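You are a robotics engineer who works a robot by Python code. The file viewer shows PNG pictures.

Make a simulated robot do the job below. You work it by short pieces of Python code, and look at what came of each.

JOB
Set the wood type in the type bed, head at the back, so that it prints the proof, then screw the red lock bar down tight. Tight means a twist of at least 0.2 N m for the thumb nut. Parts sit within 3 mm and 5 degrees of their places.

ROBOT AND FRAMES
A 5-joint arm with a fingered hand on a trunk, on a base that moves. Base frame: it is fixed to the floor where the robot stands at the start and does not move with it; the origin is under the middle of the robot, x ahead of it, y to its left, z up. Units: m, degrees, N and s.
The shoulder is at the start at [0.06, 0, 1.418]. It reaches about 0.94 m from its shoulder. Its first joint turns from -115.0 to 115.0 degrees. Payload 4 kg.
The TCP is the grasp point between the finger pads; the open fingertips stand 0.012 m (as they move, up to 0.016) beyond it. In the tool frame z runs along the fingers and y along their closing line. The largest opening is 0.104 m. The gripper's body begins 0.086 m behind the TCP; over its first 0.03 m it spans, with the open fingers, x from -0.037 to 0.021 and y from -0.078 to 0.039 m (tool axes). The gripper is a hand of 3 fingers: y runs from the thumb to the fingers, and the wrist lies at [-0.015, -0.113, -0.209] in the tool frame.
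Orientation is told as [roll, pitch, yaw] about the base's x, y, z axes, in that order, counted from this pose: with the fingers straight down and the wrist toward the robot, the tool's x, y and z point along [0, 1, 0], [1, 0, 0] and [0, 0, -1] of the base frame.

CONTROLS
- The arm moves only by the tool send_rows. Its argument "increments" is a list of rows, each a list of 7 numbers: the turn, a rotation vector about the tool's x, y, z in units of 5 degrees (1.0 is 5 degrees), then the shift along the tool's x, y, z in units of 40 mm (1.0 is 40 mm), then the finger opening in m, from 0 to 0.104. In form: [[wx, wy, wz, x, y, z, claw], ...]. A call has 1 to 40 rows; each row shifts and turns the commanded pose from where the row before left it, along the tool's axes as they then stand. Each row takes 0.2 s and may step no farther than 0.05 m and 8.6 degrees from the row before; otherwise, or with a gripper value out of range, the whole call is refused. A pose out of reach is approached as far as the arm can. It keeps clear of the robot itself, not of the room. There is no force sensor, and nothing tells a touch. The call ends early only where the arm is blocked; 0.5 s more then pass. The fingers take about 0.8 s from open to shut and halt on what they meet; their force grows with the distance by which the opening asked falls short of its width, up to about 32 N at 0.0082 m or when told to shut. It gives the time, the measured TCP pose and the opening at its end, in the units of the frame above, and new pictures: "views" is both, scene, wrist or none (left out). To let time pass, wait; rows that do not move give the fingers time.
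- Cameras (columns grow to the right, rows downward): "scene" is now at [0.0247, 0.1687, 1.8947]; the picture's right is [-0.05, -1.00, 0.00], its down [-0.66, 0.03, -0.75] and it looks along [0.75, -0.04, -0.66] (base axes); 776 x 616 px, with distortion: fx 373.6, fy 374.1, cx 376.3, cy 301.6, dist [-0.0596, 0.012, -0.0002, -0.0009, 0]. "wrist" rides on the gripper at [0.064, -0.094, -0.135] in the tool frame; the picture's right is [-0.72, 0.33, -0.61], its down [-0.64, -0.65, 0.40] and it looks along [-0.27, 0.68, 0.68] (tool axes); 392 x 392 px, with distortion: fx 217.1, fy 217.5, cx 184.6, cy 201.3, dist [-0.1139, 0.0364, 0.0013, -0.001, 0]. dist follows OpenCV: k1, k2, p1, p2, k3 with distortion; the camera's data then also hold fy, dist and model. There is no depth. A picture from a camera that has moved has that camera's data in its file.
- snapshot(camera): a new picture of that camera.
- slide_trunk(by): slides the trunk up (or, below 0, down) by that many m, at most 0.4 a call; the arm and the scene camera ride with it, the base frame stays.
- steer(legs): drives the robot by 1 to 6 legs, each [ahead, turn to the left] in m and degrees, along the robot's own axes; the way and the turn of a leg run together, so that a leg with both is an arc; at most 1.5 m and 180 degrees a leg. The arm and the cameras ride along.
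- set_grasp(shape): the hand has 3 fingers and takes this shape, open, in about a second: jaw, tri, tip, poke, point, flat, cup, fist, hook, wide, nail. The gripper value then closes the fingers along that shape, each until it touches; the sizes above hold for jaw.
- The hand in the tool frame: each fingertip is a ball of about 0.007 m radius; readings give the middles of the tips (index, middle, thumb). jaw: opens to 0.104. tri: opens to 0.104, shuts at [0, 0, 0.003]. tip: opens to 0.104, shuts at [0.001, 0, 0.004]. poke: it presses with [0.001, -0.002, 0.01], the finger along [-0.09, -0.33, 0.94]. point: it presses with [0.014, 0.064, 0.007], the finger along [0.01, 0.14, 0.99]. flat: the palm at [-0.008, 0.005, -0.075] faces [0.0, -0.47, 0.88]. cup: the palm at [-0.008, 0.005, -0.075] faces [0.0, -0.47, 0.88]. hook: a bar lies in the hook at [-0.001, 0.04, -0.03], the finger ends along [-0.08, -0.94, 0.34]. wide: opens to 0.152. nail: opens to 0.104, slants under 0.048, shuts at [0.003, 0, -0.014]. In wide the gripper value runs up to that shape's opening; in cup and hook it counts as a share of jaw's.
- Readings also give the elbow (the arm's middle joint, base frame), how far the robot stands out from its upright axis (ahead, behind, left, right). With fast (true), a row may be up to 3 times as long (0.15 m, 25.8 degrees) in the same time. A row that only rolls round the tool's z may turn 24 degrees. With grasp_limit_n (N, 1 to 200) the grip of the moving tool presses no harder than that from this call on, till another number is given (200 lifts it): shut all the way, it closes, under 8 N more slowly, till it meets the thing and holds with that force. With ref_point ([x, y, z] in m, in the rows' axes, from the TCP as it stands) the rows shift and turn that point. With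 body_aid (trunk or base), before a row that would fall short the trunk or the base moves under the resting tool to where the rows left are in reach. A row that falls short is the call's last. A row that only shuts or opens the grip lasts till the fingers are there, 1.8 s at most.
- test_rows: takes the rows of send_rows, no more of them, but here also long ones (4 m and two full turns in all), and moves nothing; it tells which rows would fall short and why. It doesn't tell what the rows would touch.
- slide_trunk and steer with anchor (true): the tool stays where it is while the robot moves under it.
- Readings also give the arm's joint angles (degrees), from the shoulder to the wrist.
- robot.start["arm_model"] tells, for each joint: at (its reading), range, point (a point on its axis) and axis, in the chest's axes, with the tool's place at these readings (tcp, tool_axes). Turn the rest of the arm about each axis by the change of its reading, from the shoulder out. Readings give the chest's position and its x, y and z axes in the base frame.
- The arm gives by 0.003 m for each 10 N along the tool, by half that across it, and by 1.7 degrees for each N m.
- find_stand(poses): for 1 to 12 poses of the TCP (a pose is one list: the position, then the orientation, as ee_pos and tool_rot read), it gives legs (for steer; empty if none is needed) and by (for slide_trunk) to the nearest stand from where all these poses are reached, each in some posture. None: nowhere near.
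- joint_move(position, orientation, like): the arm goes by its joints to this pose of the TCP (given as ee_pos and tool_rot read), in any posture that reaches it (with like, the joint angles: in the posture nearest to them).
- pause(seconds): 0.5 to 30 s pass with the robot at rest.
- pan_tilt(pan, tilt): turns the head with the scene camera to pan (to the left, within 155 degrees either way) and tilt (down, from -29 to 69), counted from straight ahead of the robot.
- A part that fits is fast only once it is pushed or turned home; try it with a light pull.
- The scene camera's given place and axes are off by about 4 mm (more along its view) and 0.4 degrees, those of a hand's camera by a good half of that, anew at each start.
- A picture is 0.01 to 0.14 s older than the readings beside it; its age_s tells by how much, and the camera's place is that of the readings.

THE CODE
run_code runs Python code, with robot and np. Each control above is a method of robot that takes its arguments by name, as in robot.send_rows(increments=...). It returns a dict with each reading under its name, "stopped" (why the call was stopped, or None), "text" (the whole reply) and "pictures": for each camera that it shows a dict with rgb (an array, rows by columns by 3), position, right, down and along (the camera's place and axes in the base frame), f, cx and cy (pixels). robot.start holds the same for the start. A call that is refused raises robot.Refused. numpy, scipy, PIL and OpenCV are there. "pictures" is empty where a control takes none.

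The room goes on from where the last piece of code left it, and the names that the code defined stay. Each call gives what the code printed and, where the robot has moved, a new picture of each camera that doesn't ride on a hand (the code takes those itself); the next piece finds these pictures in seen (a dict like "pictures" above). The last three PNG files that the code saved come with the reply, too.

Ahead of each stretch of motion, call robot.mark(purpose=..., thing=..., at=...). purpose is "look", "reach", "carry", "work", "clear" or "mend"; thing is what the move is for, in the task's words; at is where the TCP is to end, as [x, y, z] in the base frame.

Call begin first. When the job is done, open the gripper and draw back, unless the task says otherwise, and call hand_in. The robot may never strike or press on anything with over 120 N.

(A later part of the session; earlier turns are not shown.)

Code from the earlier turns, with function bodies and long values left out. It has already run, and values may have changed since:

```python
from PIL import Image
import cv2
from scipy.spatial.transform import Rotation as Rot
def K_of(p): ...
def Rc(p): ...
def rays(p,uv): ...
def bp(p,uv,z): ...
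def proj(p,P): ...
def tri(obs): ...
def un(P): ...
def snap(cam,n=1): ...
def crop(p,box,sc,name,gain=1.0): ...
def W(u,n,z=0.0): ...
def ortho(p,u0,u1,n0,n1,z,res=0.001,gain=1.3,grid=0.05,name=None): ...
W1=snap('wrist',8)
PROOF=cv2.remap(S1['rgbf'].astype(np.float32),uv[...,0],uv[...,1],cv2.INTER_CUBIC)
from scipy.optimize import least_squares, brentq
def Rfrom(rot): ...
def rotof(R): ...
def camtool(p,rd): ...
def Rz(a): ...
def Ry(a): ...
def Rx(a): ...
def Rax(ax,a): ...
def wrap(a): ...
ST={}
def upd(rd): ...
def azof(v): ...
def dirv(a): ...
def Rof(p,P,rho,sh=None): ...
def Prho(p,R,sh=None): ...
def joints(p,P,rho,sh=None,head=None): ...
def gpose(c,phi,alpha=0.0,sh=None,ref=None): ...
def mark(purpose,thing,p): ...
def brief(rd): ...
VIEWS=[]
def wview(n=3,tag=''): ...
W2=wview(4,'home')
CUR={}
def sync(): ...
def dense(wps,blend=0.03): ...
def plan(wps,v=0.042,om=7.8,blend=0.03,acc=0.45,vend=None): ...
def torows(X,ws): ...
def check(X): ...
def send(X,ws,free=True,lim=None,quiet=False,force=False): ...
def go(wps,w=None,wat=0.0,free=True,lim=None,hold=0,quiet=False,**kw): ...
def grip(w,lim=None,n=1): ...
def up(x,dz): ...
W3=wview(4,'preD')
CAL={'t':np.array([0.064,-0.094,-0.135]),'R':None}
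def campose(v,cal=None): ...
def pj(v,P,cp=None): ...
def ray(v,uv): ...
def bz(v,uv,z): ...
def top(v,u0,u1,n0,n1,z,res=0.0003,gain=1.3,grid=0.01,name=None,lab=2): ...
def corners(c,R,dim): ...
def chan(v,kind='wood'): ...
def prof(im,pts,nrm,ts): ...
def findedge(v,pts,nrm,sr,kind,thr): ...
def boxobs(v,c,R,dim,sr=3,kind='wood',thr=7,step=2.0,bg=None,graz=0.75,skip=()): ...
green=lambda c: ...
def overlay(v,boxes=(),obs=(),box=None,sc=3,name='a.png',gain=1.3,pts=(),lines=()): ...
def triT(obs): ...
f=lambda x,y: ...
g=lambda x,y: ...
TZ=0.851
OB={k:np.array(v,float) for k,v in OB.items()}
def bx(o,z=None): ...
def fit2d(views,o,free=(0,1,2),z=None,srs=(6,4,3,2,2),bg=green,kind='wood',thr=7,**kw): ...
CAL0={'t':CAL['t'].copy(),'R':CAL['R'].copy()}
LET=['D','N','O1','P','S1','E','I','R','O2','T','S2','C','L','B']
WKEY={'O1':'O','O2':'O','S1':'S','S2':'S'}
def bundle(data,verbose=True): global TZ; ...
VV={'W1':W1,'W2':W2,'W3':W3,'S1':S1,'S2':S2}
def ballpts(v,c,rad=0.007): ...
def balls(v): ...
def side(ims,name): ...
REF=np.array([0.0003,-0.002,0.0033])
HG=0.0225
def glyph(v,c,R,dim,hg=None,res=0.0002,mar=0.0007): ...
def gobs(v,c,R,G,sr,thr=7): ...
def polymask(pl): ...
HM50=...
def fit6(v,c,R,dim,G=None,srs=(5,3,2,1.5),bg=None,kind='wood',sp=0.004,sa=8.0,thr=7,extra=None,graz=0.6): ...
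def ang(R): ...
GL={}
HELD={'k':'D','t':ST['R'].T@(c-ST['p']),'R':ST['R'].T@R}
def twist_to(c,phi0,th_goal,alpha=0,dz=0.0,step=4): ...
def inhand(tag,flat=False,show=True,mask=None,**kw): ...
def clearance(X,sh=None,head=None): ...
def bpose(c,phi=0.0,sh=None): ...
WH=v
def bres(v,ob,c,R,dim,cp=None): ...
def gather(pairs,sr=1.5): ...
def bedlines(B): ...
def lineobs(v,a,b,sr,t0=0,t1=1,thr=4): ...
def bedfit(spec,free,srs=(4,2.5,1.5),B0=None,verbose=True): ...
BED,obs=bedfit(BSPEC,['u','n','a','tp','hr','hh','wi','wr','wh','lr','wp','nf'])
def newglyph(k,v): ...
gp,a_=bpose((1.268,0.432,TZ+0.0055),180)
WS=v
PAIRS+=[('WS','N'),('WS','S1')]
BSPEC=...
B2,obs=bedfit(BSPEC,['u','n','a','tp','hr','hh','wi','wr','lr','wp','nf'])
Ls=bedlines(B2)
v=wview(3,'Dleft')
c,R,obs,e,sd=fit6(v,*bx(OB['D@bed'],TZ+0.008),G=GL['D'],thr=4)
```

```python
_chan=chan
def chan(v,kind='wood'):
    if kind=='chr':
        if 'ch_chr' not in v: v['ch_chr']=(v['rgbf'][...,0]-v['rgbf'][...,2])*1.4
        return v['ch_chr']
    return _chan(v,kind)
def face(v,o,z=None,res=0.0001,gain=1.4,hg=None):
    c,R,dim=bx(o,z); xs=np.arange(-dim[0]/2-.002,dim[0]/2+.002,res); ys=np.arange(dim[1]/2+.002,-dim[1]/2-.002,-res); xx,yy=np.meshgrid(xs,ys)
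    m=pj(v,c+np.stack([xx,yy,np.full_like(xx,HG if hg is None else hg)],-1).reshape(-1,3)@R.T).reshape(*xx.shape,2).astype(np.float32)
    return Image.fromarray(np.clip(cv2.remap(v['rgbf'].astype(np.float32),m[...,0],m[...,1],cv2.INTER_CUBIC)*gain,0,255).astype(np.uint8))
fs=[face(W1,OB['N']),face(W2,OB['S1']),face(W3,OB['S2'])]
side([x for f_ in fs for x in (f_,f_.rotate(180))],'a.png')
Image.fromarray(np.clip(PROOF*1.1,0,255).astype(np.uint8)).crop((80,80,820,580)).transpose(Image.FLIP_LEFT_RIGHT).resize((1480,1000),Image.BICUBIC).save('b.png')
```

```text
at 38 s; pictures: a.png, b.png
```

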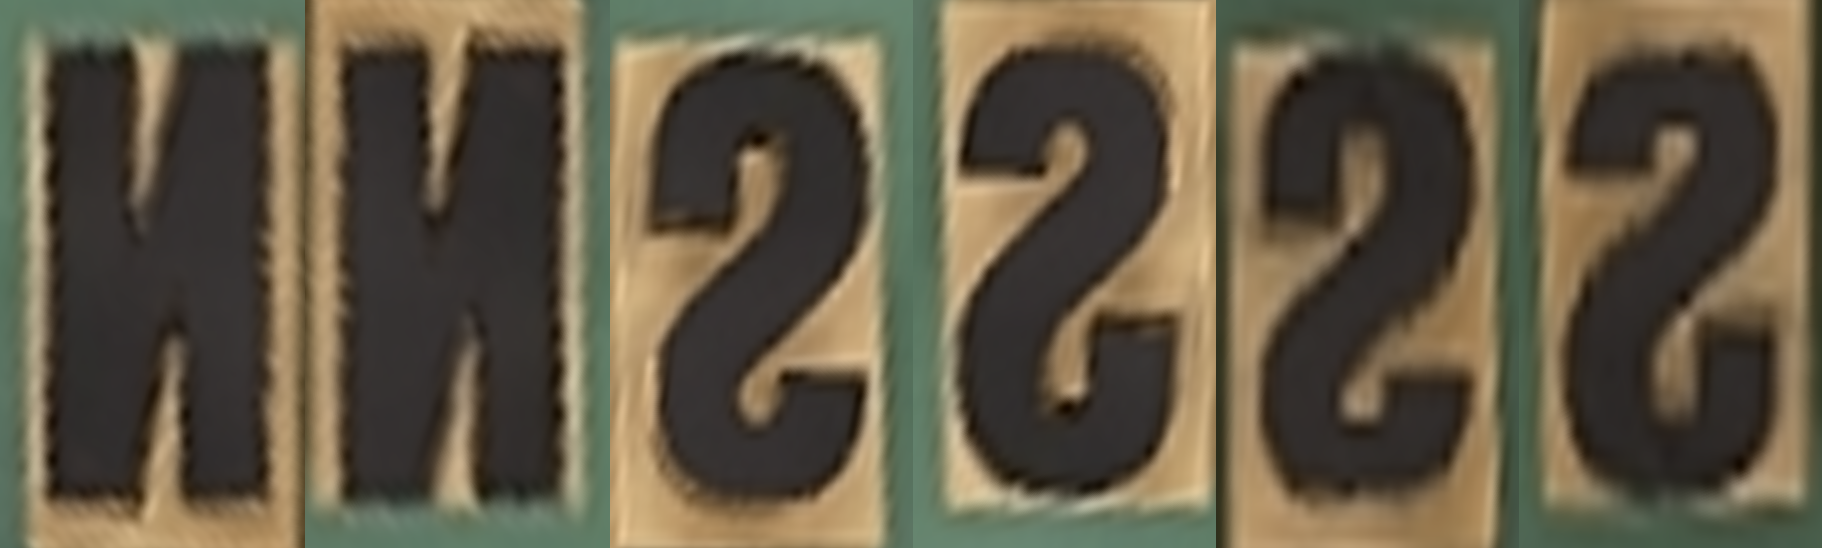

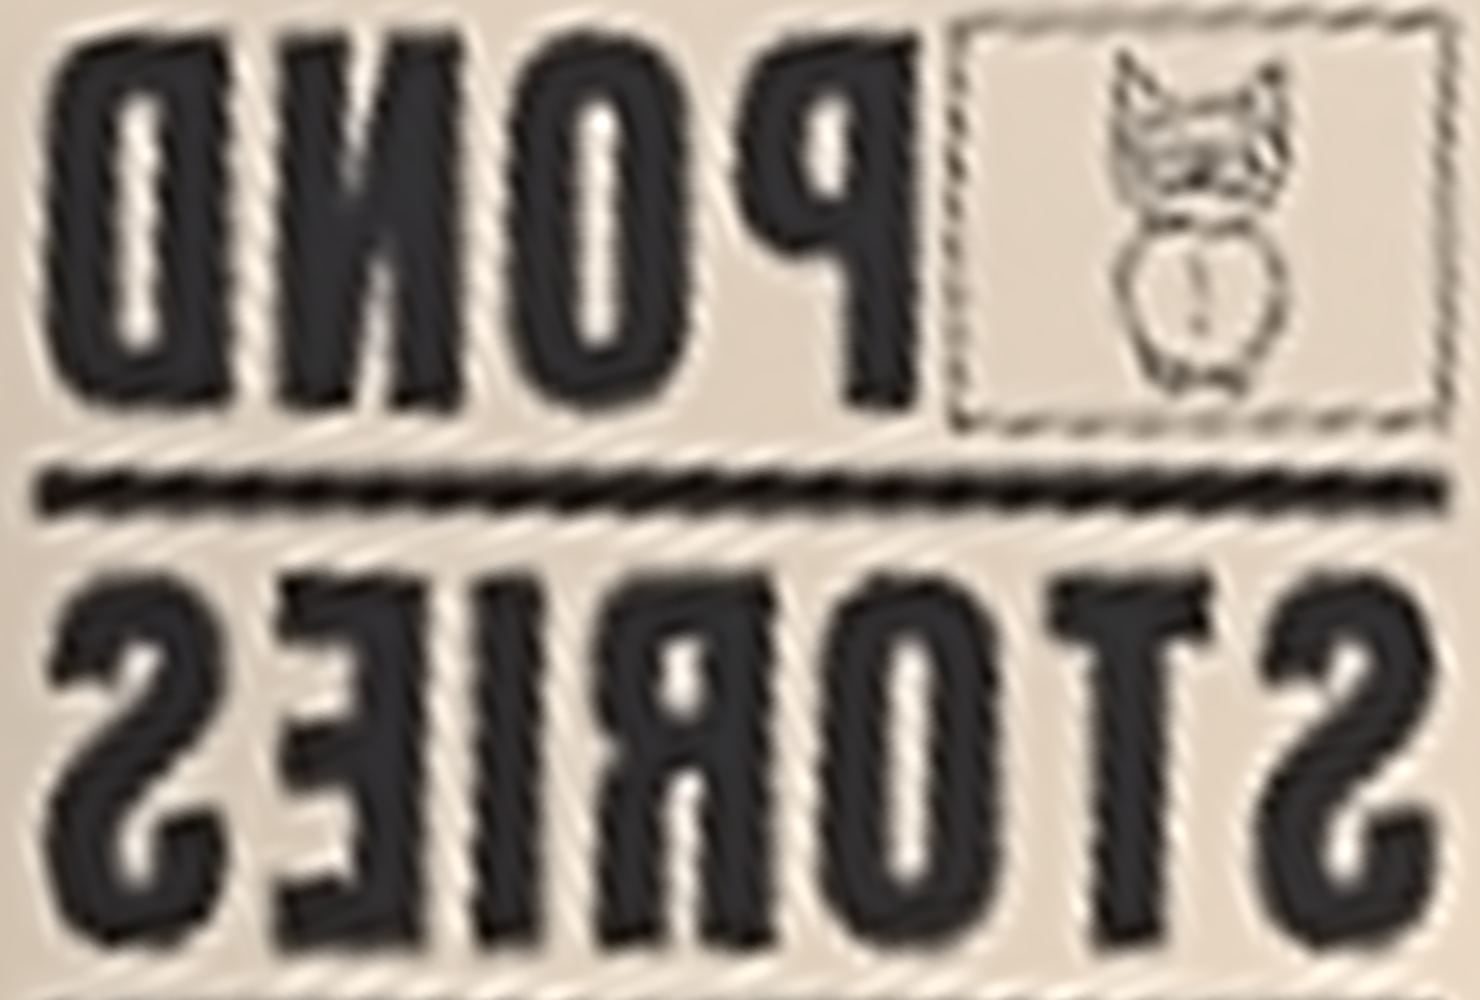

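```python
GH=0.0145; BZ=TZ+0.008
OB['S1'][2]+=180;OB['S2'][2]+=180
o=OB['N']; g,th=gpose((o[0],o[1],TZ+GH),o[2]); print(th,joints(g[:3],g[3],g[4]),gpose((1.275,0.432,BZ+GH),0)[1])
x0=CUR['X']; pre=up(g,0.04)
wps=[np.r_[1.36,0.39,0.96,x0[3]*.6+pre[3]*.4,x0[4]*.6+pre[4]*.4],pre]
X,idx=plan(wps,blend=0.15);J,bad=check(X);print(np.c_[X,J][::4].round(3),bad.any(),clearance(X))
mark('reach','wood type N',g)
go(wps,blend=0.15,w=0.07,free=False)
def look(k,tag=None,free=(0,1,2),box=None,glyphit=True,z=None,bg=green,kind='wood',sc=2.5,**kw):
    v=wview(3,tag or 'pre'+k); o2,obs,e=fit2d([v],OB[k],free=free,z=z,bg=bg,kind=kind,graz=0.4,**kw); print(k,'was',OB[k][:3],'now',o2,'n',len(obs[0]),'rms %.2f'%e)
    overlay(v,[bx(o2,z)],obs,box=box,sc=sc,gain=1.4); return v,o2
v,o2=look('N')
```

```text
15.019577266188818 (array([ 46.6006,  98.5415, 130.0839, -88.2008,  24.0298]), np.float64(0.3608790202921133)) 11.300044298106146
[[   1.269    0.429    0.918   77.526 -144.915  -26.545   83.048   73.922   63.506 -144.915]
 [   1.301    0.416    0.933   66.377 -121.386  -23.607   74.289   90.828   44.211 -121.386]
 [   1.335    0.4      0.947   54.829  -97.012  -18.938   67.391  104.82    25.567  -97.012]
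 [   1.369    0.379    0.952   44.055  -74.275  -12.544   63.356  116.495    7.154  -74.275]
 [   1.404    0.353    0.948   34.1    -53.266   -4.232   62.69   126.253  -11.894  -53.266]
 [   1.439    0.324    0.938   24.913  -33.878    6.014   65.738  133.64   -31.515  -33.878]
 [   1.471    0.297    0.929   16.24   -15.574   17.726   71.797  138.317  -50.923  -15.574]
 [   1.502    0.271    0.921    7.828    2.18    30.47    80.434  139.936  -69.593    2.18 ]
 [   1.534    0.245    0.912   -0.597   19.959   43.65    90.51   138.222  -86.378   19.959]] False {'table': 0.052, 'wall': 0.224, 'card': 0.031, 'rwall': 0.233}
t 45.2 rows 35 err mm [-1.6  0.7  0.3] deg [ 0.3  0.1 -0.2] w 0.0705  
N was [  1.5388   0.2389 -67.5457] now [  1.5399   0.2386 -68.0177   0.0264   0.0508   0.0205] n 60 rms 0.30
at 45 s; pictures: scene, a.png
```

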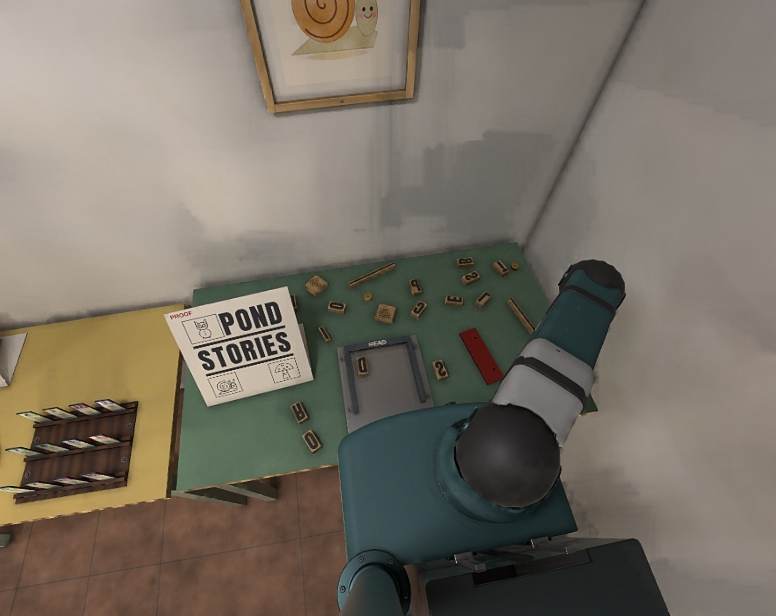

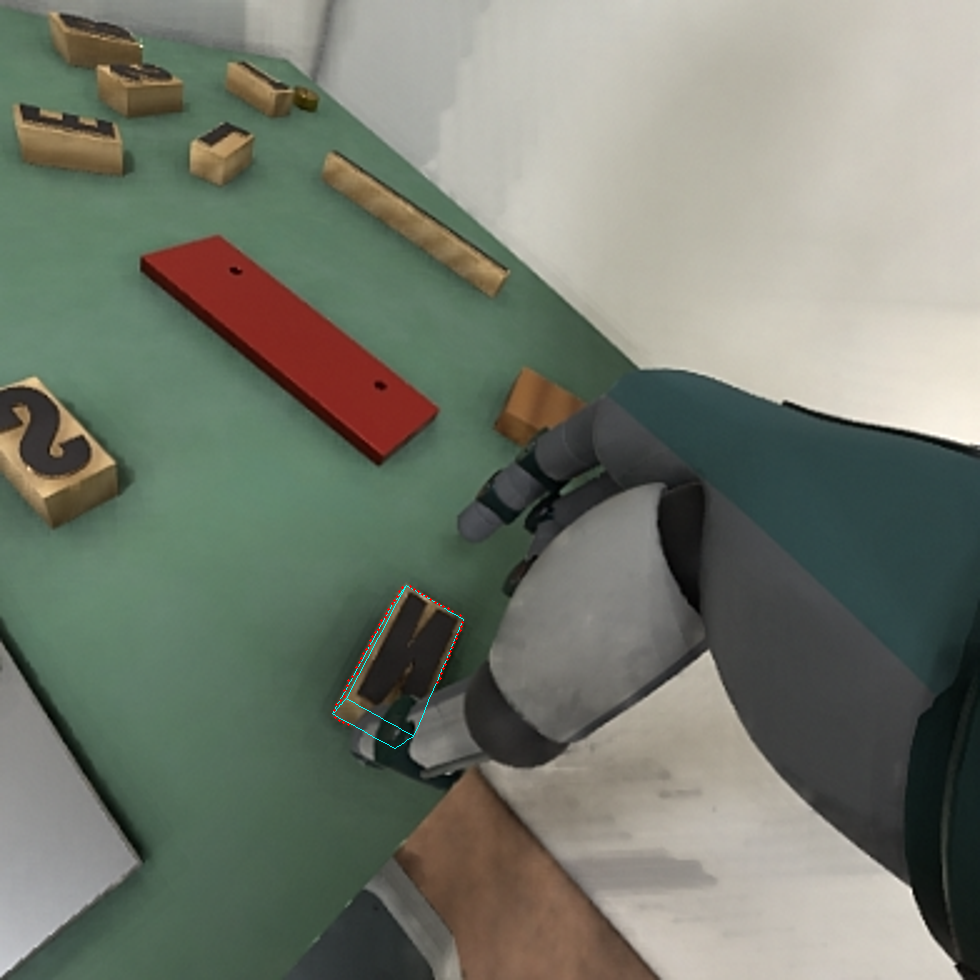

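```python
VV['preN']=v; PAIRS+=[('preN',k) for k in('N','S1','bar','rule2','E','L','T','S2','B','sp')]
bundle(gather(PAIRS,2),False); bundle(gather(PAIRS,1.5),True)
def gface(k,v,o=None,z=None): 
    GL[k]=glyph(v,*bx(OB[k] if o is None else o,z),mar=0.0013)
    if 'mask' in v: pass
gface('N',W1)
def pick(k,phi=None,off=(0,0),gh=None,lim=4,alpha=0,mask=None,z=None,kind='wood',bg=green,via=0.025):
    o=OB[k]; phi=o[2] if phi is None else phi; z=TZ if z is None else z
    c=np.array([o[0],o[1],z+(GH if gh is None else gh)])+Rz(o[2])@np.array([off[0],off[1],0])
    g,th=gpose(c,phi,alpha); print('theta %.1f'%th)
    go(([up(g,via)] if via else [])+[g],v=[0.03,0.014] if via else 0.016,blend=0.01,free=False)
    grip(0.0,lim=lim)
    c0,R0,dim=bx(o,z); tp=ST['tips']; mid=(tp[0]+tp[2])/2
    HELD.update(k=k,t=ST['R'].T@(c0-ST['p']),R=ST['R'].T@R0)
    y=ST['R'][:,1]; cm=c0+np.array([0,0,0.013]); HELD['t']=HELD['t']+np.array([0,1,0])*(mid[1]-(ST['R'].T@(cm-ST['p']))[1])
    return inhand(k+'held',bg=bg,kind=kind,mask=mask)
v,c,R=pick('N')
```

```text
{'cal0': '64.05+-0.37', 'cal1': '-92.40+-0.35', 'cal2': '-131.69+-1.05', 'cal3': '0.14+-0.06', 'cal4': '-0.12+-0.06', 'cal5': '-0.03+-0.08', 'tz': '851.18+-0.90', 'l': '50.91+-0.14', 'h': '20.49+-0.14', 'wB': '26.24+-0.58', 'wC': '22.67+-0.70', 'wD': '26.78+-0.18', 'wE': '21.22+-0.66', 'wI': '13.38+-0.75', 'wL': '22.70+-0.54', 'wN': '26.85+-0.19', 'wO': '26.99+-0.52', 'wP': '26.58+-0.10', 'wR': '28.01+-0.57', 'wS': '26.27+-0.11', 'wT': '23.60+-0.58', 'wbar': '170.81+-0.51', 'lbar': '51.92+-0.41', 'hbar': '9.43+-0.31', 'wcut2': '52.74+-0.90', 'wcut3': '50.62+-0.81', 'wrule': '170.38+-0.87', 'lrule': '4.78+-0.61', 'wsp': '58.86+-0.63', 'lsp': '48.24+-1.43', 'hsp': '17.61+-0.74'}
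start [-0.1 -0.3  0.1] [-0.    0.02  0.02]
home [0.3 0.5 0.2] [-0.02 -0.04 -0.03]
preD [-0.1 -0.4 -0. ] [-0.07  0.04  0.07]
scene [ 1.3 -1.8 -1.5] [-0.15  0.07 -0.18]
scene [ 2.2 -0.6 -0.7] [-0.25  0.12 -0.16]
atD [-0.1  0.3  0.1] [ 0.03 -0.09 -0.11]
Dhover [0.1 0.1 0. ] [ 0.01 -0.01  0.02]
Dset [-0.  -0.1 -0.1] [ 0.03  0.03 -0.01]
preN [-0.1 -0.1 -0.3] [ 0.11 -0.03  0.02]
rms px 0.18392265303720398
theta 15.0
t 46.4 rows 4 err mm [-1.8  1.4 -0.4] deg [0.1 0.  0.1] w 0.0705  
grip t 48.1 w 0.0482 tips [0.001, 0.0288, 0.0043] [0.0004, -0.0334, 0.003] dp [-1.7  1.4 -0.7]
N at [1.5393 0.2389 0.8514] yaw,tilts [-67.9   0.7  -0.6] rms 0.21 n [78, 110] sd [0.1 0.4 0.6 0.5 0.2 0.1] pinch in block [-1.4 -0.7 13.7]
at 48 s; pictures: scene, a.png
```

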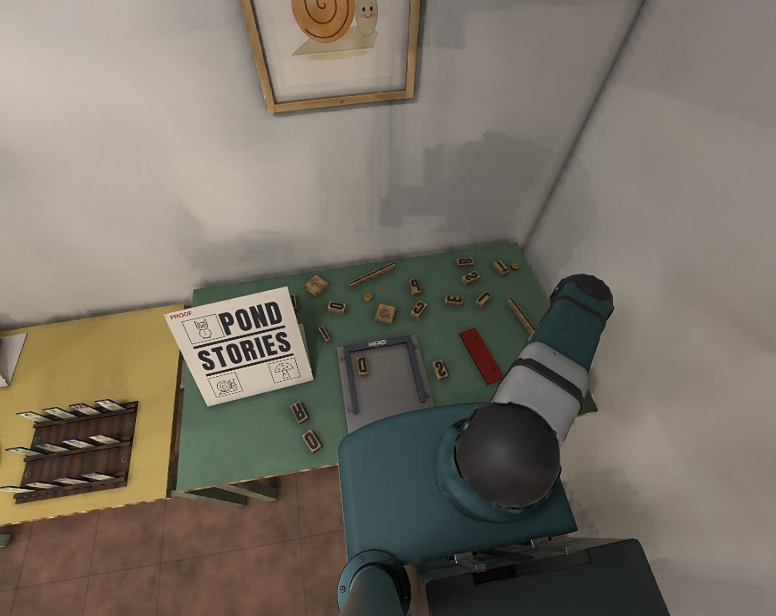

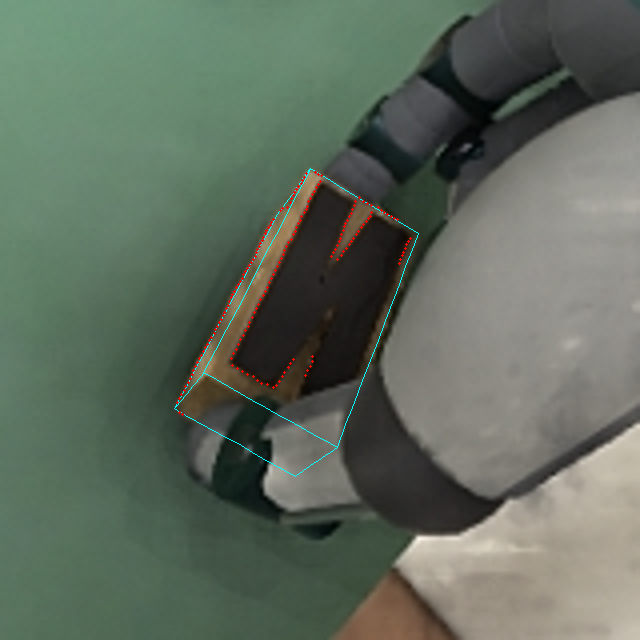

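```python
def psync(k=0.5):
    CUR['p']=CUR['p']+k*(ST['p']-CUR['p']); CUR['R']=Rot.from_rotvec(k*Rot.from_matrix(ST['R']@CUR['R'].T).as_rotvec()).as_matrix()@CUR['R']
    CUR['X']=np.r_[CUR['p'],Prho(CUR['p'],CUR['R'])]
def sync(): psync(0.5)
psync(0.8)
BZ=TZ+0.008
def arc(x0,x1,lift=0.04,zmid=None,f=0.5):
    m=x0*(1-f)+x1*f; m[2]=max(x0[2]+lift,x1[2]) +0.015 if zmid is None else zmid; return [up(x0,lift),m,x1]
hov,a_=bpose((1.300,0.430,BZ+0.032),0); print(a_)
mark('carry','wood type N',bpose((1.274,0.432,BZ),0)[0])
wps=arc(CUR['X'],hov,0.05); X,_=plan(wps,blend=[0.025,0.1]); print(clearance(X))
go(wps,blend=[0.025,0.1])
v,c,R=inhand('Nhover',kind='chr',show=False); WN=v
c2,R2,obs,e,sd=fit6(v,*bx(OB['D@bed'],BZ),G=GL['D'],kind='chr'); print('D',c2,ang(R2),e,sd)
overlay(v,[(c,R,OB['N'][3:6]),(c2,R2,OB['D'][3:6])],obs,lines=list(bedlines(BED).values()),sc=2.7,gain=1.4)
```

```text
[-0.1232  0.1351 -6.8268]
{'table': 0.019, 'wall': 0.321, 'card': 0.173, 'rwall': 0.236}
t 51.1 rows 13 err mm [1.6 2.7 1.8] deg [ 0.3 -0.1 -0.1] w 0.0471  
N at [1.3019 0.4336 0.8922] yaw,tilts [-0.3  1.8 -6.5] rms 0.24 n [100, 124] sd [0.1 0.4 0.6 0.5 0.2 0.1] pinch in block [-1.7 -1.3 14.5]
D [1.2626 0.4324 0.8611] [178.7112  -1.4261   1.0305] 0.21634331771619664 [0.0777 0.1367 0.2723 0.3156 0.5101 0.1341]
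at 51 s; pictures: scene, a.png
```

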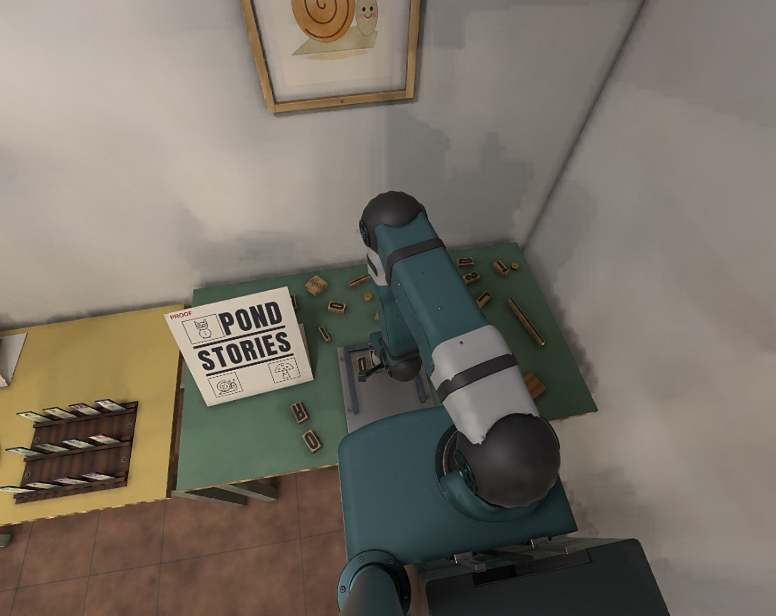

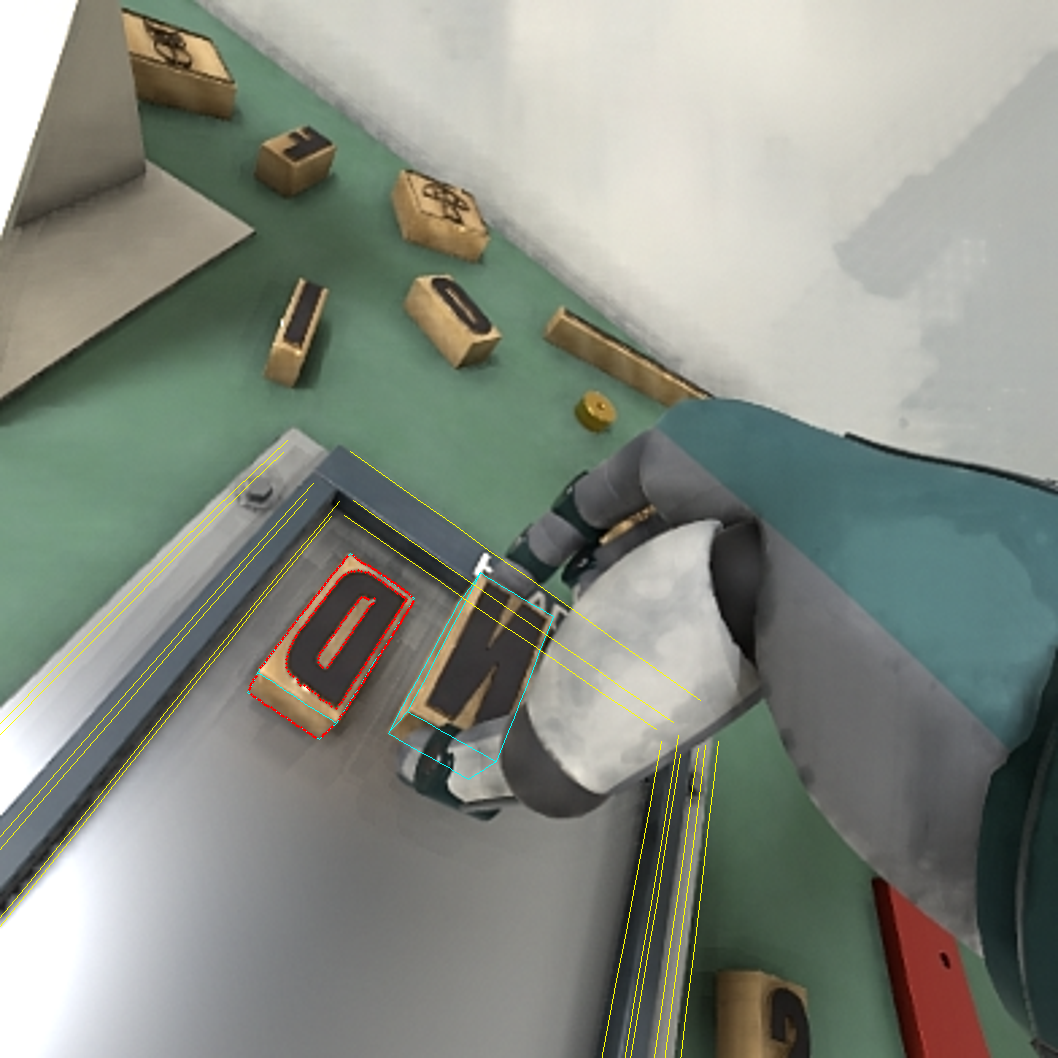

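```python
BK=['u','n','a','tp','hr','hh','wi','wr','wh','lr','wp','nf']
def bundle(data,verbose=True,bobs=()):
    global TZ,BZ
    vs=[]
    for d in list(data)+list(bobs):
        if not any(d[0] is x for x in vs): vs.append(d[0])
    ks=sorted({d[1] for d in data}); names=['cal%d'%i for i in range(6)]+['tz','l','h']+['B'+k for k in BK]
    dimn={}
    for k in ks:
        names+=[k+'_u',k+'_n',k+'_a']; kk=k.split('@')[0]
        if kk in LET or kk.startswith('cut') or kk in('cat','F'): dimn[k]=('w'+WKEY.get(kk,kk),'l','h')
        elif kk.startswith('rule'): dimn[k]=('wrule','lrule','h')
        else: dimn[k]=('w'+kk,'l'+kk,'h'+kk)
        for n_ in dimn[k]:
            if n_ not in names: names.append(n_)
    ix={n_:i for i,n_ in enumerate(names)}; nv=len(names); x0=np.zeros(nv+6*len(vs)); sg=np.ones_like(x0)
    x0[:3]=CAL0['t']*1e3; sg[:3]=2.0; sg[3:6]=0.25; x0[ix['tz']]=TZ*1e3; sg[ix['tz']]=20
    for k in BK: x0[ix['B'+k]]=BED[k]*(1 if k=='a' else 1e3); sg[ix['B'+k]]=4
    for k in ks:
        o=OB[k]; x0[ix[k+'_u']]=o[0]*1e3;x0[ix[k+'_n']]=o[1]*1e3;x0[ix[k+'_a']]=o[2]; sg[[ix[k+'_u'],ix[k+'_n'],ix[k+'_a']]]=20
        for j,n_ in enumerate(dimn[k]): x0[ix[n_]]=o[3+j]*1e3; sg[ix[n_]]=4
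    for i,v in enumerate(vs): sg[nv+6*i:nv+6*i+6]=[.4]*3+[.08]*3 if 'tp' in v else [5]*3+[.5]*3
    def unpack(x):
        cal={'t':x[:3]/1e3,'R':Rot.from_rotvec(np.radians(x[3:6])).as_matrix()@CAL0['R']}
        for i,v in enumerate(vs): y=x[nv+6*i:nv+6*i+6]; v['d']=np.r_[y[:3]/1e3,np.radians(y[3:])]
        os_={k:np.array([x[ix[k+'_u']]/1e3,x[ix[k+'_n']]/1e3,x[ix[k+'_a']]]+[x[ix[n_]]/1e3 for n_ in dimn[k]]) for k in ks}
        B=dict(BED);B.update({k:x[ix['B'+k]]/(1 if k=='a' else 1e3) for k in BK})
        return cal,os_,x[ix['tz']]/1e3,B
    def fr(x):
        global TZ
        cal,os_,TZ,B=unpack(x); cps={id(v):campose(v,cal) for v in vs}; out=[]; Ls=bedlines(B)
        for v,k,ob in data: out.append(bres(v,ob,*bx(os_[k],TZ+(B['tp'] if '@' in k else 0)),cp=cps[id(v)])/0.6)
        for v,k,ob in bobs: out.append(((pj(v,Ls[k][0]+ob[:,:1]*(Ls[k][1]-Ls[k][0]),cps[id(v)])-ob[:,3:5])*ob[:,5:7]).sum(1)/1.0)
        e=np.concatenate(out)
        return np.r_[np.sign(e)*np.sqrt(np.log1p(e*e)),(x-x0)/sg]
    xs=x0.copy(); xs[:3]=CAL['t']*1e3; xs[3:6]=np.degrees(Rot.from_matrix(CAL['R']@CAL0['R'].T).as_rotvec())
    for i,v in enumerate(vs):
        if v.get('d') is not None: xs[nv+6*i:nv+6*i+6]=np.r_[v['d'][:3]*1e3,np.degrees(v['d'][3:])]
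    so=least_squares(fr,xs,x_scale=np.minimum(sg,1),max_nfev=15); cal,os_,TZ,B=unpack(so.x); CAL.update(cal); OB.update(os_); BED.update(B); BZ=TZ+BED['tp']
    sd=np.sqrt(np.diag(np.linalg.inv(so.jac.T@so.jac)))
    if verbose:
        print(' '.join('%s %.2f(%.1f)'%(n_,so.x[i],sd[i]) for n_,i in ix.items() if n_[-2:] not in('_u','_n','_a')))
        print('; '.join('%s %s %s'%(v.get('tag','scene'),(v['d'][:3]*1e3).round(1),np.degrees(v['d'][3:]).round(2)) for v in vs))
        print('rms px',0.6*1.48*np.median(np.abs(so.fun[:-len(x0)])))
def gather(pairs,sr=1.5):
    data=[(VV[a],k,boxobs(VV[a],*bx(OB[k],BZ if '@' in k else None),sr=sr,bg=None if '@' in k else green,kind='red' if k=='bar' else ('chr' if '@' in k else 'wood'),graz=0.4)) for a,k in pairs]
    return [d for d in data if len(d[2])>5]
def bgather(spec,sr,B=None):
    Ls=bedlines(BED if B is None else B); o=[(v,k,lineobs(v,*Ls[k],sr,*rg)) for v,k,*rg in spec]; return [x for x in o if len(x[2])]
WN['mask']=HM50|polymask([(142,273),(177,208),(207,224),(190,285)]); VV['WN']=WN
OB['D@bed'][:3]=[1.2626,0.4324,178.7]
OB['cat']=np.array([0.985,0.685,35,0.062,0.0508,0.0205]); OB['F']=np.array([1.072,0.685,0,0.021,0.0508,0.0205])
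for k in('I','O2','cut2','F','cat','rule1'):
    best=None
    for dph in ([0] if k not in('cat','F') else [-20,0,20] if k=='F' else [0,90,10,100]):
        o=OB[k].copy();o[2]+=dph;o2,obs,e=fit2d([WN],o,graz=0.4); print(k,o2[:3],len(obs[0]),round(e,2))
SPN=[(WN,k) for k in('Lib','Lit','Lot','Hib','Hot','PL','Rib','Rot','PR')]
B3=dict(BED);B3['u']=1.317
B3,obsN=bedfit(SPN,['u','n','a','wi','wp'],B0=B3)
overlay(WN,obs=[o[2] for o in obsN],lines=[bedlines(B3)[k] for v_,k in SPN],box=(0,140,280,392),sc=4,gain=1.4)
top(WN,0.92,1.34,0.5,0.8,TZ+HG,0.0004,name='b.png')
```

```text
I [ 1.1666  0.5576 21.3845] 43 0.09
O2 [ 1.215   0.645  67.9241] 32 0.24
cut2 [ 1.1564  0.7427 39.9208] 30 0.22
F [1.0774 0.6839 5.9121] 24 0.61
F [1.0774 0.6839 6.1014] 24 0.53
F [1.0773 0.684  6.1057] 24 0.51
cat [ 0.9836  0.6828 61.3089] 48 0.89
cat [  0.9806   0.6923 148.7467] 31 0.35
cat [ 0.9855  0.6814 55.5314] 48 0.34
cat [  0.9806   0.6922 148.7264] 31 0.36
rule1 [ 1.3427  0.7462 19.7422] 37 0.28
{'u': np.float64(1317.22), 'n': np.float64(486.73), 'a': np.float64(0.03), 'wi': np.float64(173.47), 'wp': np.float64(238.63)}
[('Nhover', 'Lib', 14, -0.07), ('Nhover', 'Lit', 49, 0.46), ('Nhover', 'Lot', 45, -0.39), ('Nhover', 'Hib', 20, -0.26), ('Nhover', 'Hot', 24, 0.22), ('Nhover', 'PL', 31, -0.01), ('Nhover', 'Rib', 31, -0.06), ('Nhover', 'Rot', 33, 0.07), ('Nhover', 'PR', 28, -0.05)]
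at 51 s; pictures: a.png, b.png
```

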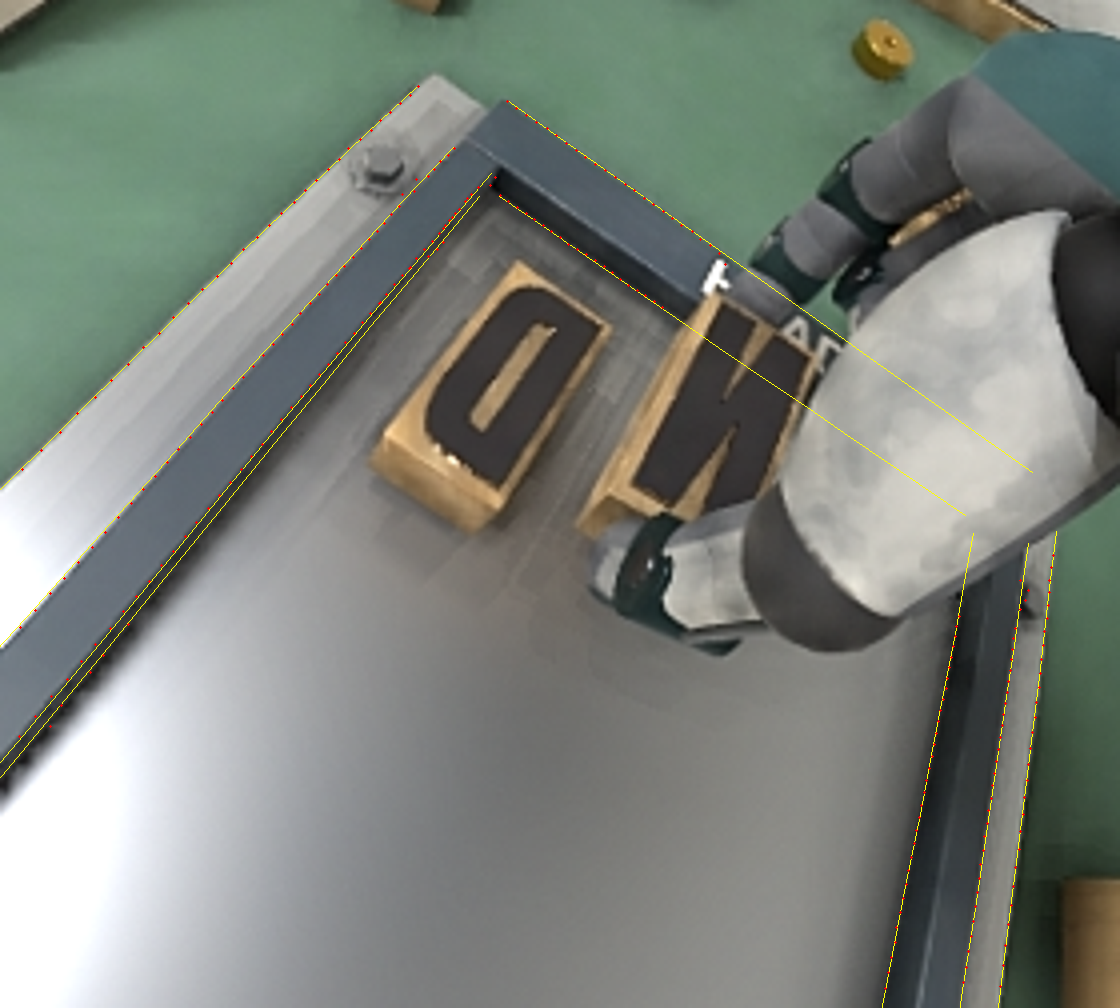

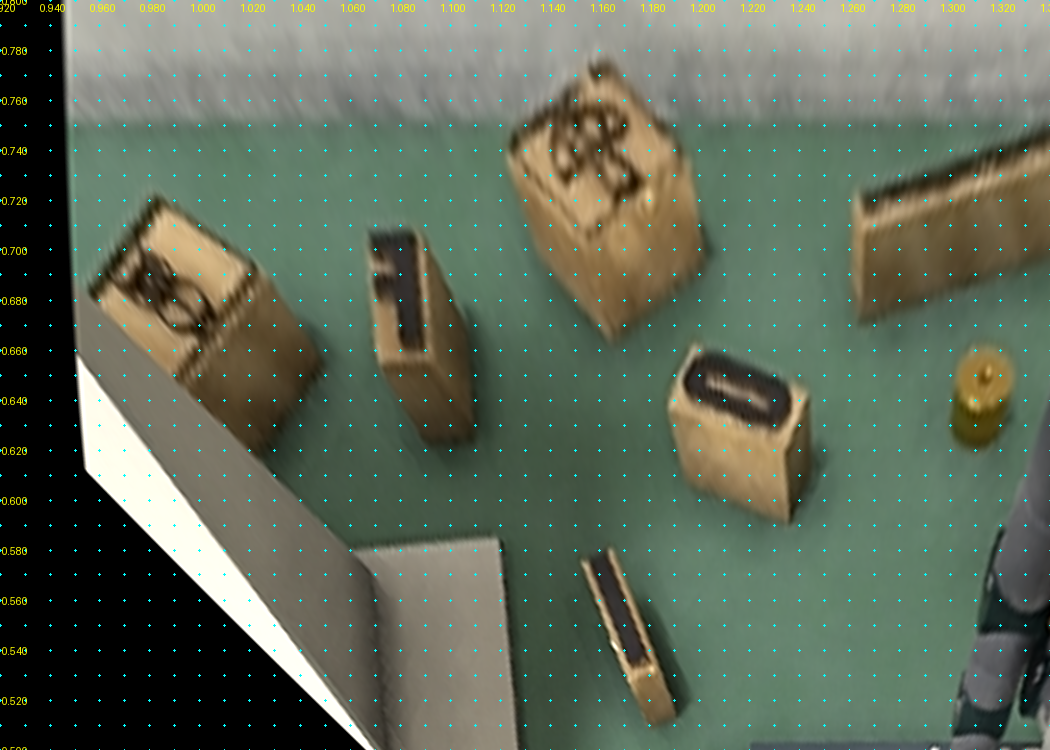

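```python
OB['cat'][:3]=[0.9855,0.6814,55.5];OB['F'][:3]=[1.0774,0.6839,6]
PAIRS+=[('WN',k) for k in('I','O2','cut2','F','cat','rule1','D@bed')]
SPF=[(WH,k) for k in('Lib','Rib','Rot','Rit','PL','PR','Ret')]+[(WH,'PF',0.55,1)]+[(WS,k) for k in('Rib','Rot','Rit','PR','Ret')]+[(WS,'PF',0.3,1)]
BOBS=bgather(SPF,1.5,B2)+[o for o in obsN if o[1]!='Lit']
bundle(gather(PAIRS,2.5),False,BOBS); bundle(gather(PAIRS,1.5),True,BOBS)
print(TZ,BZ,OB['D@bed'],OB['cat'])
```

```text
cal0 63.23(0.3) cal1 -92.93(0.3) cal2 -133.91(0.9) cal3 0.14(0.1) cal4 -0.04(0.1) cal5 0.05(0.1) tz 852.37(0.8) l 51.28(0.1) h 20.24(0.1) Bu 1318.84(0.3) Bn 486.30(0.7) Ba -0.06(0.1) Btp 8.68(0.5) Bhr 10.86(0.2) Bhh 10.64(3.0) Bwi 173.13(0.5) Bwr 11.69(0.1) Bwh 19.62(2.7) Blr 180.83(1.4) Bwp 238.39(0.7) Bnf 241.05(1.4) wB 26.41(0.6) wC 23.33(0.7) wD 27.14(0.1) wE 21.78(0.7) wF 22.48(0.6) wI 13.57(0.2) wL 22.72(0.5) wN 26.96(0.2) wO 26.75(0.5) wP 26.82(0.1) wR 28.01(0.6) wS 26.50(0.1) wT 23.95(0.6) wbar 171.19(0.5) lbar 51.97(0.4) hbar 9.43(0.3) wcat 62.04(4.0) wcut2 53.52(0.7) wcut3 50.64(0.8) wrule 170.77(0.9) lrule 4.77(0.6) wsp 58.94(0.6) lsp 48.32(1.4) hsp 17.53(0.7)
start [-0.2 -0.4 -0. ] [-0.02 -0.   -0.  ]; home [0.2 0.6 0.3] [-0.01 -0.05 -0.07]; preD [-0.1 -0.4 -0.1] [-0.07  0.06  0.07]; scene [ 2.  -3.3 -0.8] [-0.03  0.2  -0.37]; scene [ 3.4 -2.6 -0.3] [-0.09  0.25 -0.36]; atD [-0.2  0.5 -0.2] [ 0.03 -0.07 -0.11]; Dhover [-0.3  0.1  0.5] [-0.   -0.04  0.03]; Dset [ 0.2 -0.2  0.1] [-0.01  0.03  0.  ]; preN [-0.1 -0.1 -0.5] [0.09 0.02 0.02]; Nhover [ 0.5 -0.1 -0.2] [ 0.01 -0.01  0.01]
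rms px 0.1738618865054158
0.8523719017641853 0.8610477983206375 [  1.2639   0.4326 178.608    0.0271   0.0513   0.0202] [ 0.9845  0.6844 55.6245  0.062   0.0513  0.0202]
at 51 s; pictures: none, as the robot has not moved
```

```python
def refit(v,**kw):
    k=HELD['k']; c,R,obs,e,sd=fit6(v,v['tp']+v['tR']@HELD['t'],v['tR']@HELD['R'],OB[k][3:6],G=GL.get(k),**kw)
    HELD['t']=v['tR'].T@(c-v['tp']);HELD['R']=v['tR'].T@R; print('refit',c,ang(R).round(1),'pinch',(pinchin()*1e3).round(1)); return c,R
def pinchin(): return HELD['R'].T@(REF-HELD['t'])
def lpose(u,n,phi=0.0,dz=0.0,z=None):
    """pose for the held part standing level at (u,n); it pivots about the pinch line"""
    z=BZ if z is None else z; y=HELD['R'].T@np.array([0,1,0.]); al=-np.degrees(np.arcsin(y[2]))
    return gpose(np.array([u,n,z+dz])+Rz(phi)@pinchin(),phi+azof(y),al)[0]
HG=0.0228
gface('N',W1);gface('D',W3)
refit(WN,kind='chr')
UL=BED['u']-BED['wi']/2; print(UL)
a=lpose(1.296,0.4325,dz=0.012);b=lpose(1.2955,0.4325,dz=-0.0007);c_=lpose(1.2745,0.4325,dz=-0.0003)
go([a,b,c_],v=[0.015,0.008,0.007],blend=0.002,free=False)
v,c,R=inhand('Nset',kind='chr',flat=True,show=False)
def nb(v,k,guess,z=None,**kw):
    o=OB[k].copy();o[:3]=guess; c2,R2,obs,e,sd=fit6(v,*bx(o,BZ if z is None else z),G=GL.get(k),kind='chr',sp=[0.004,0.004,0.0004],sa=[0.3,0.3,5],**kw)
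    print(' ',k,c2,ang(R2).round(1),'rms %.2f'%e,[len(x) for x in obs]); POS[k]=np.r_[c2[:2],ang(R2)[0]]; return (c2,R2,o[3:6]),obs
POS={}
bD,obs=nb(v,'D',(1.2475,0.4326,180))
overlay(v,[(c,R,OB['N'][3:6]),bD],obs,lines=[bedlines(BED)[k] for k in('Lit','Lot','Hib')],box=(40,150,260,350),sc=4.5,gain=1.4)
```

```text
refit [1.3036 0.4336 0.8926] [-0.5  1.8 -7.7] pinch [-3.2 -1.3 14.4]
1.232276297555026
t 53.0 rows 8 err mm [-0.2  1.3 -1.6] deg [-0.   0.1 -0.1] w 0.0471  
N at [1.2762 0.434  0.8603] yaw,tilts [ 1.3 -0.4 -4.8] rms 0.26 n [84, 120] sd [0.2 0.5 0.8 0.6 0.2 0.2] pinch in block [-4.  -1.5 13.6]
  D [1.2472 0.4336 0.8604] [-178.6   -1.     0.4] rms 0.29 [138, 184]
at 53 s; pictures: scene, a.png
```

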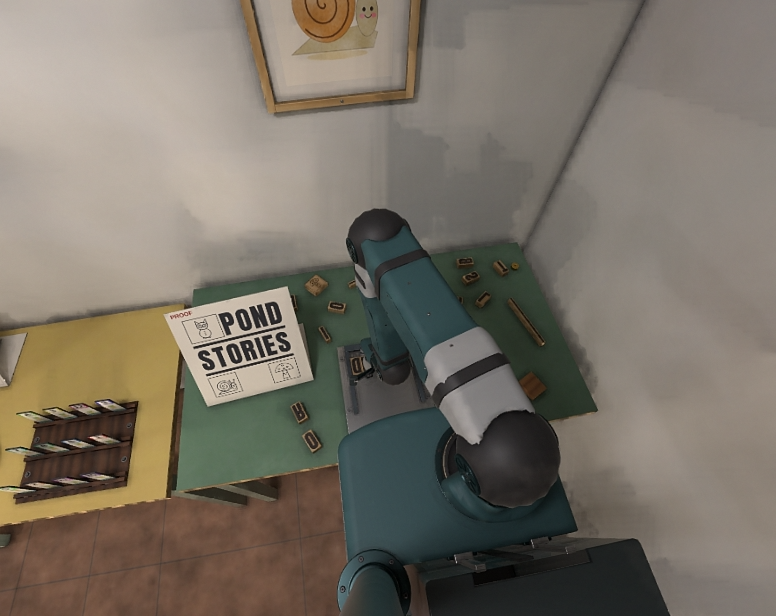

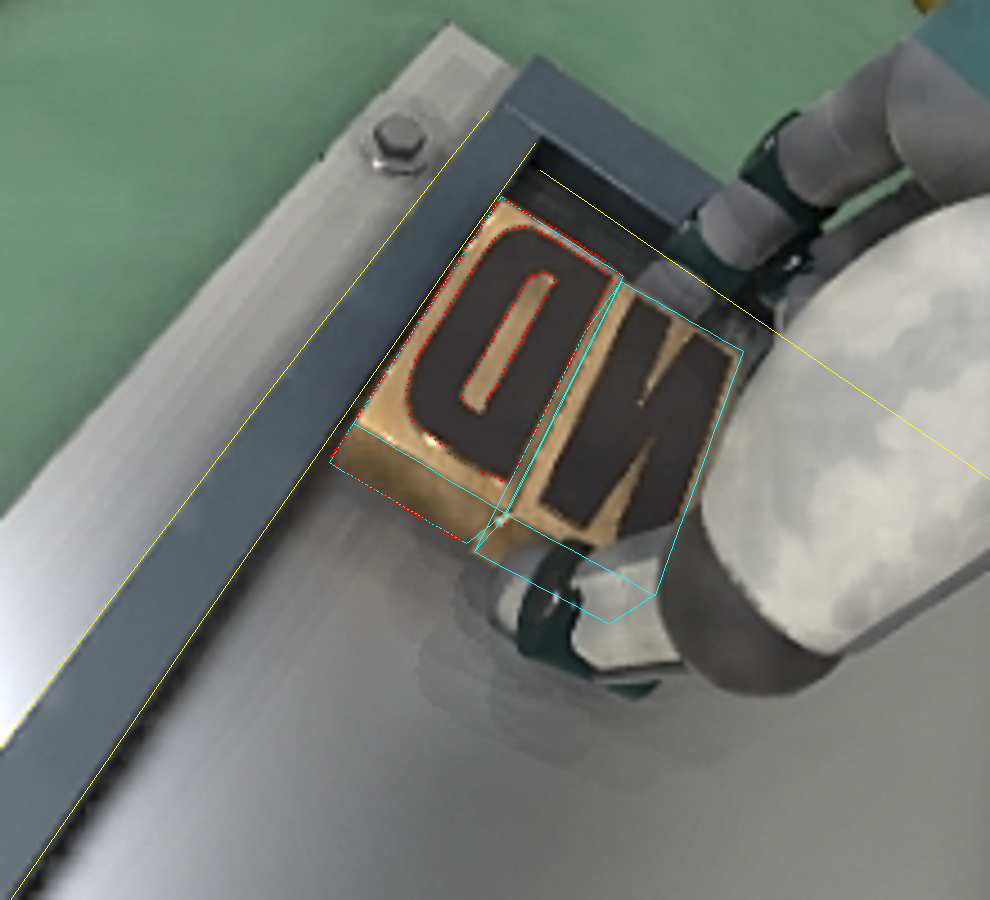

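```python
def release(w=0.061,n=2):
    rd=send(np.array([CUR['X']]*n),[w]*n,free=False,quiet=True); print('released',rd['width']); return rd
def prepose(k,phi=None,back=0.014,h=0.04,alpha=0,gh=None):
    o=OB[k]; phi=o[2] if phi is None else phi; c=np.array([o[0],o[1],TZ+(GH if gh is None else gh)])
    g,th=gpose(c,phi,alpha); pre,_=gpose(c+[0,0,h],phi,alpha); R=Rof(pre[:3],pre[3],pre[4]); d=R[:,1].copy();d[2]=0
    pre[:3]-=back*d/np.linalg.norm(d); return g,pre,th
def reach(k,thing,w=0.07,lift=0.035,zmid=None,mid=None,**kw):
    g,pre,th=prepose(k,**kw); mark('reach',thing,g)
    wps=arc(CUR['X'],pre,lift,zmid)
    if mid is not None: wps[1][:3]=mid
    X,_=plan(wps,blend=[0.015,0.12]); cl=clearance(X[2:]); print('theta %.1f'%th,cl,clearance(g))
    assert cl['card']>0.005 and cl['wall']>0
    go(wps,blend=[0.015,0.12],w=w,wat=1.0)
mark('clear','wood type N',up(CUR['X'],0.035)); release()
reach('O1','wood type O')
v,o2=look('O1')
```

```text
released 0.0624
theta 22.1 {'table': 0.05, 'wall': 0.355, 'card': 0.086, 'rwall': 0.571} {'table': 0.01, 'wall': 0.489, 'card': 0.108, 'rwall': 0.646}
t 56.4 rows 9 err mm [ 0.7  1.1 -2.1] deg [ 0.2  0.  -0.1] w 0.0712  
O1 was [ 1.1     0.2535 26.4619] now [ 1.1013  0.2532 26.223   0.0267  0.0513  0.0202] n 64 rms 0.15
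at 56 s; pictures: scene, a.png
```

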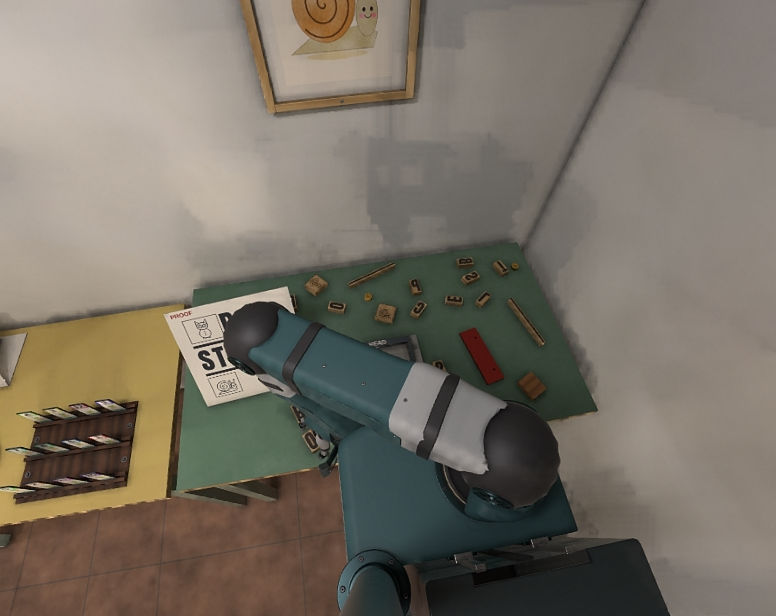

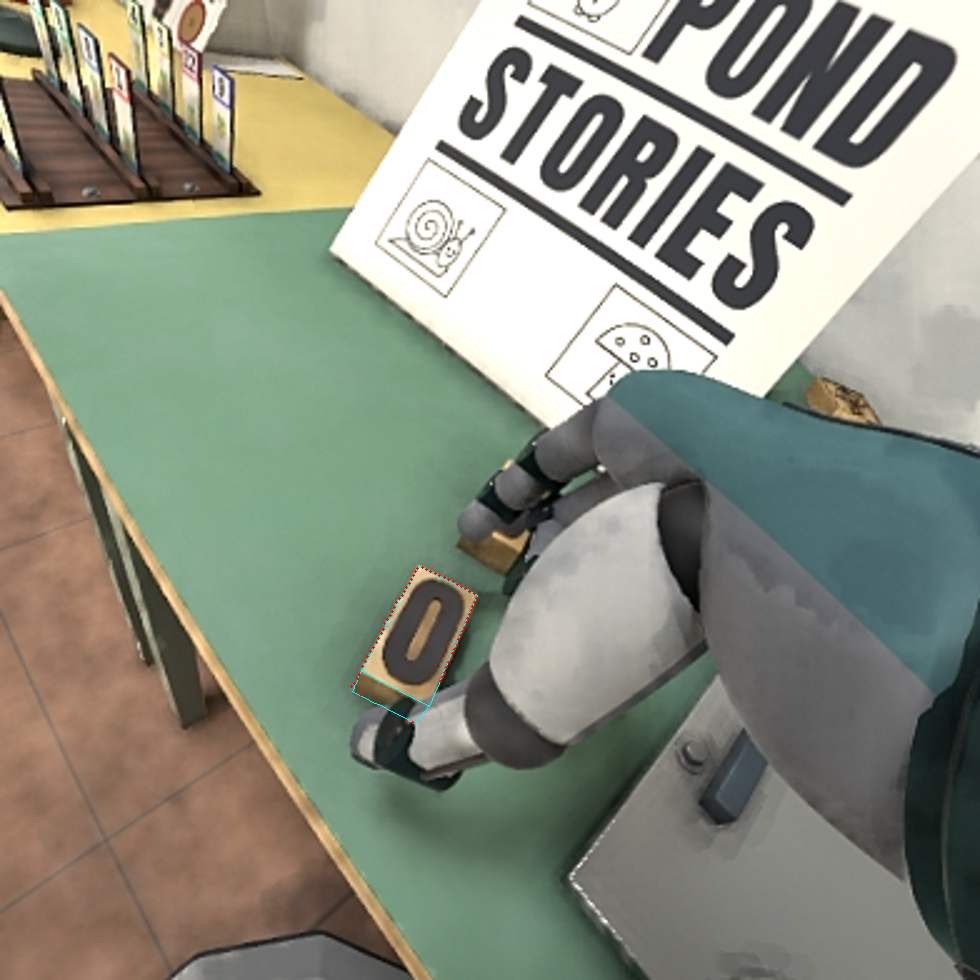

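```python
VV['preO1']=v;PAIRS+=[('preO1','O1')]
OB['O1']=o2; gface('O1',v); GL['O2']=GL['O1']
v,c,R=pick('O1')
def twist(th_goal,dz=-0.0007,show=False,**kw):
    cc=CUR['p']+CUR['R']@REF
    wp,ph1=twist_to(cc,azof(CUR['R'][:,1]),th_goal,dz=dz); X,_=plan(wp,om=6,blend=0.004); print('twist to %.1f'%ph1,clearance(X))
    go(wp,free=False,om=6,blend=0.004)
    kw.setdefault('bg',green)
    return inhand(HELD['k']+'tw',flat=True,show=show,**kw)
def thplace(u,n,phi=0): return gpose((u,n,BZ+0.013),phi)[1]
mark('carry','wood type O',gpose((1.301,0.4335,BZ+0.013),0)[0])
tp_=thplace(1.302,0.4335); print(tp_)
v,c,R=twist(tp_-1.5,show=True)
print(bpose((1.302,0.4335,BZ),0)[1])
```

```text
theta 22.2
t 57.7 rows 4 err mm [-0.7 -0.4 -2.2] deg [-0.3 -0.1 -0.1] w 0.0712  
grip t 59.2 w 0.049 tips [0.0009, 0.0315, 0.0044] [0.0, -0.0319, 0.0015] dp [-0.5 -0.3 -2.2]
O1 at [1.1009 0.2539 0.8534] yaw,tilts [26.4 -0.7  0.5] rms 0.27 n [102, 177] sd [0.1 0.3 0.4 0.4 0.6 0.2] pinch in block [-0.6 -1.  11.3]
8.351092944095184
twist to 45.8 {'table': 0.01, 'wall': 0.489, 'card': 0.108, 'rwall': 0.646}
t 61.1 rows 7 err mm [-1.6 -1.5  0.5] deg [-0.2  0.1 -0.2] w 0.0466  
O1 at [1.0994 0.2535 0.8555] yaw,tilts [45.  -0.9 -5.5] rms 0.29 n [105, 175] sd [0.1 0.3 0.4 0.4 0.2 0.2] pinch in block [ 0.  -1.7 11.2]
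[-0.0836  0.085  -4.3319]
at 61 s; pictures: scene, a.png
```

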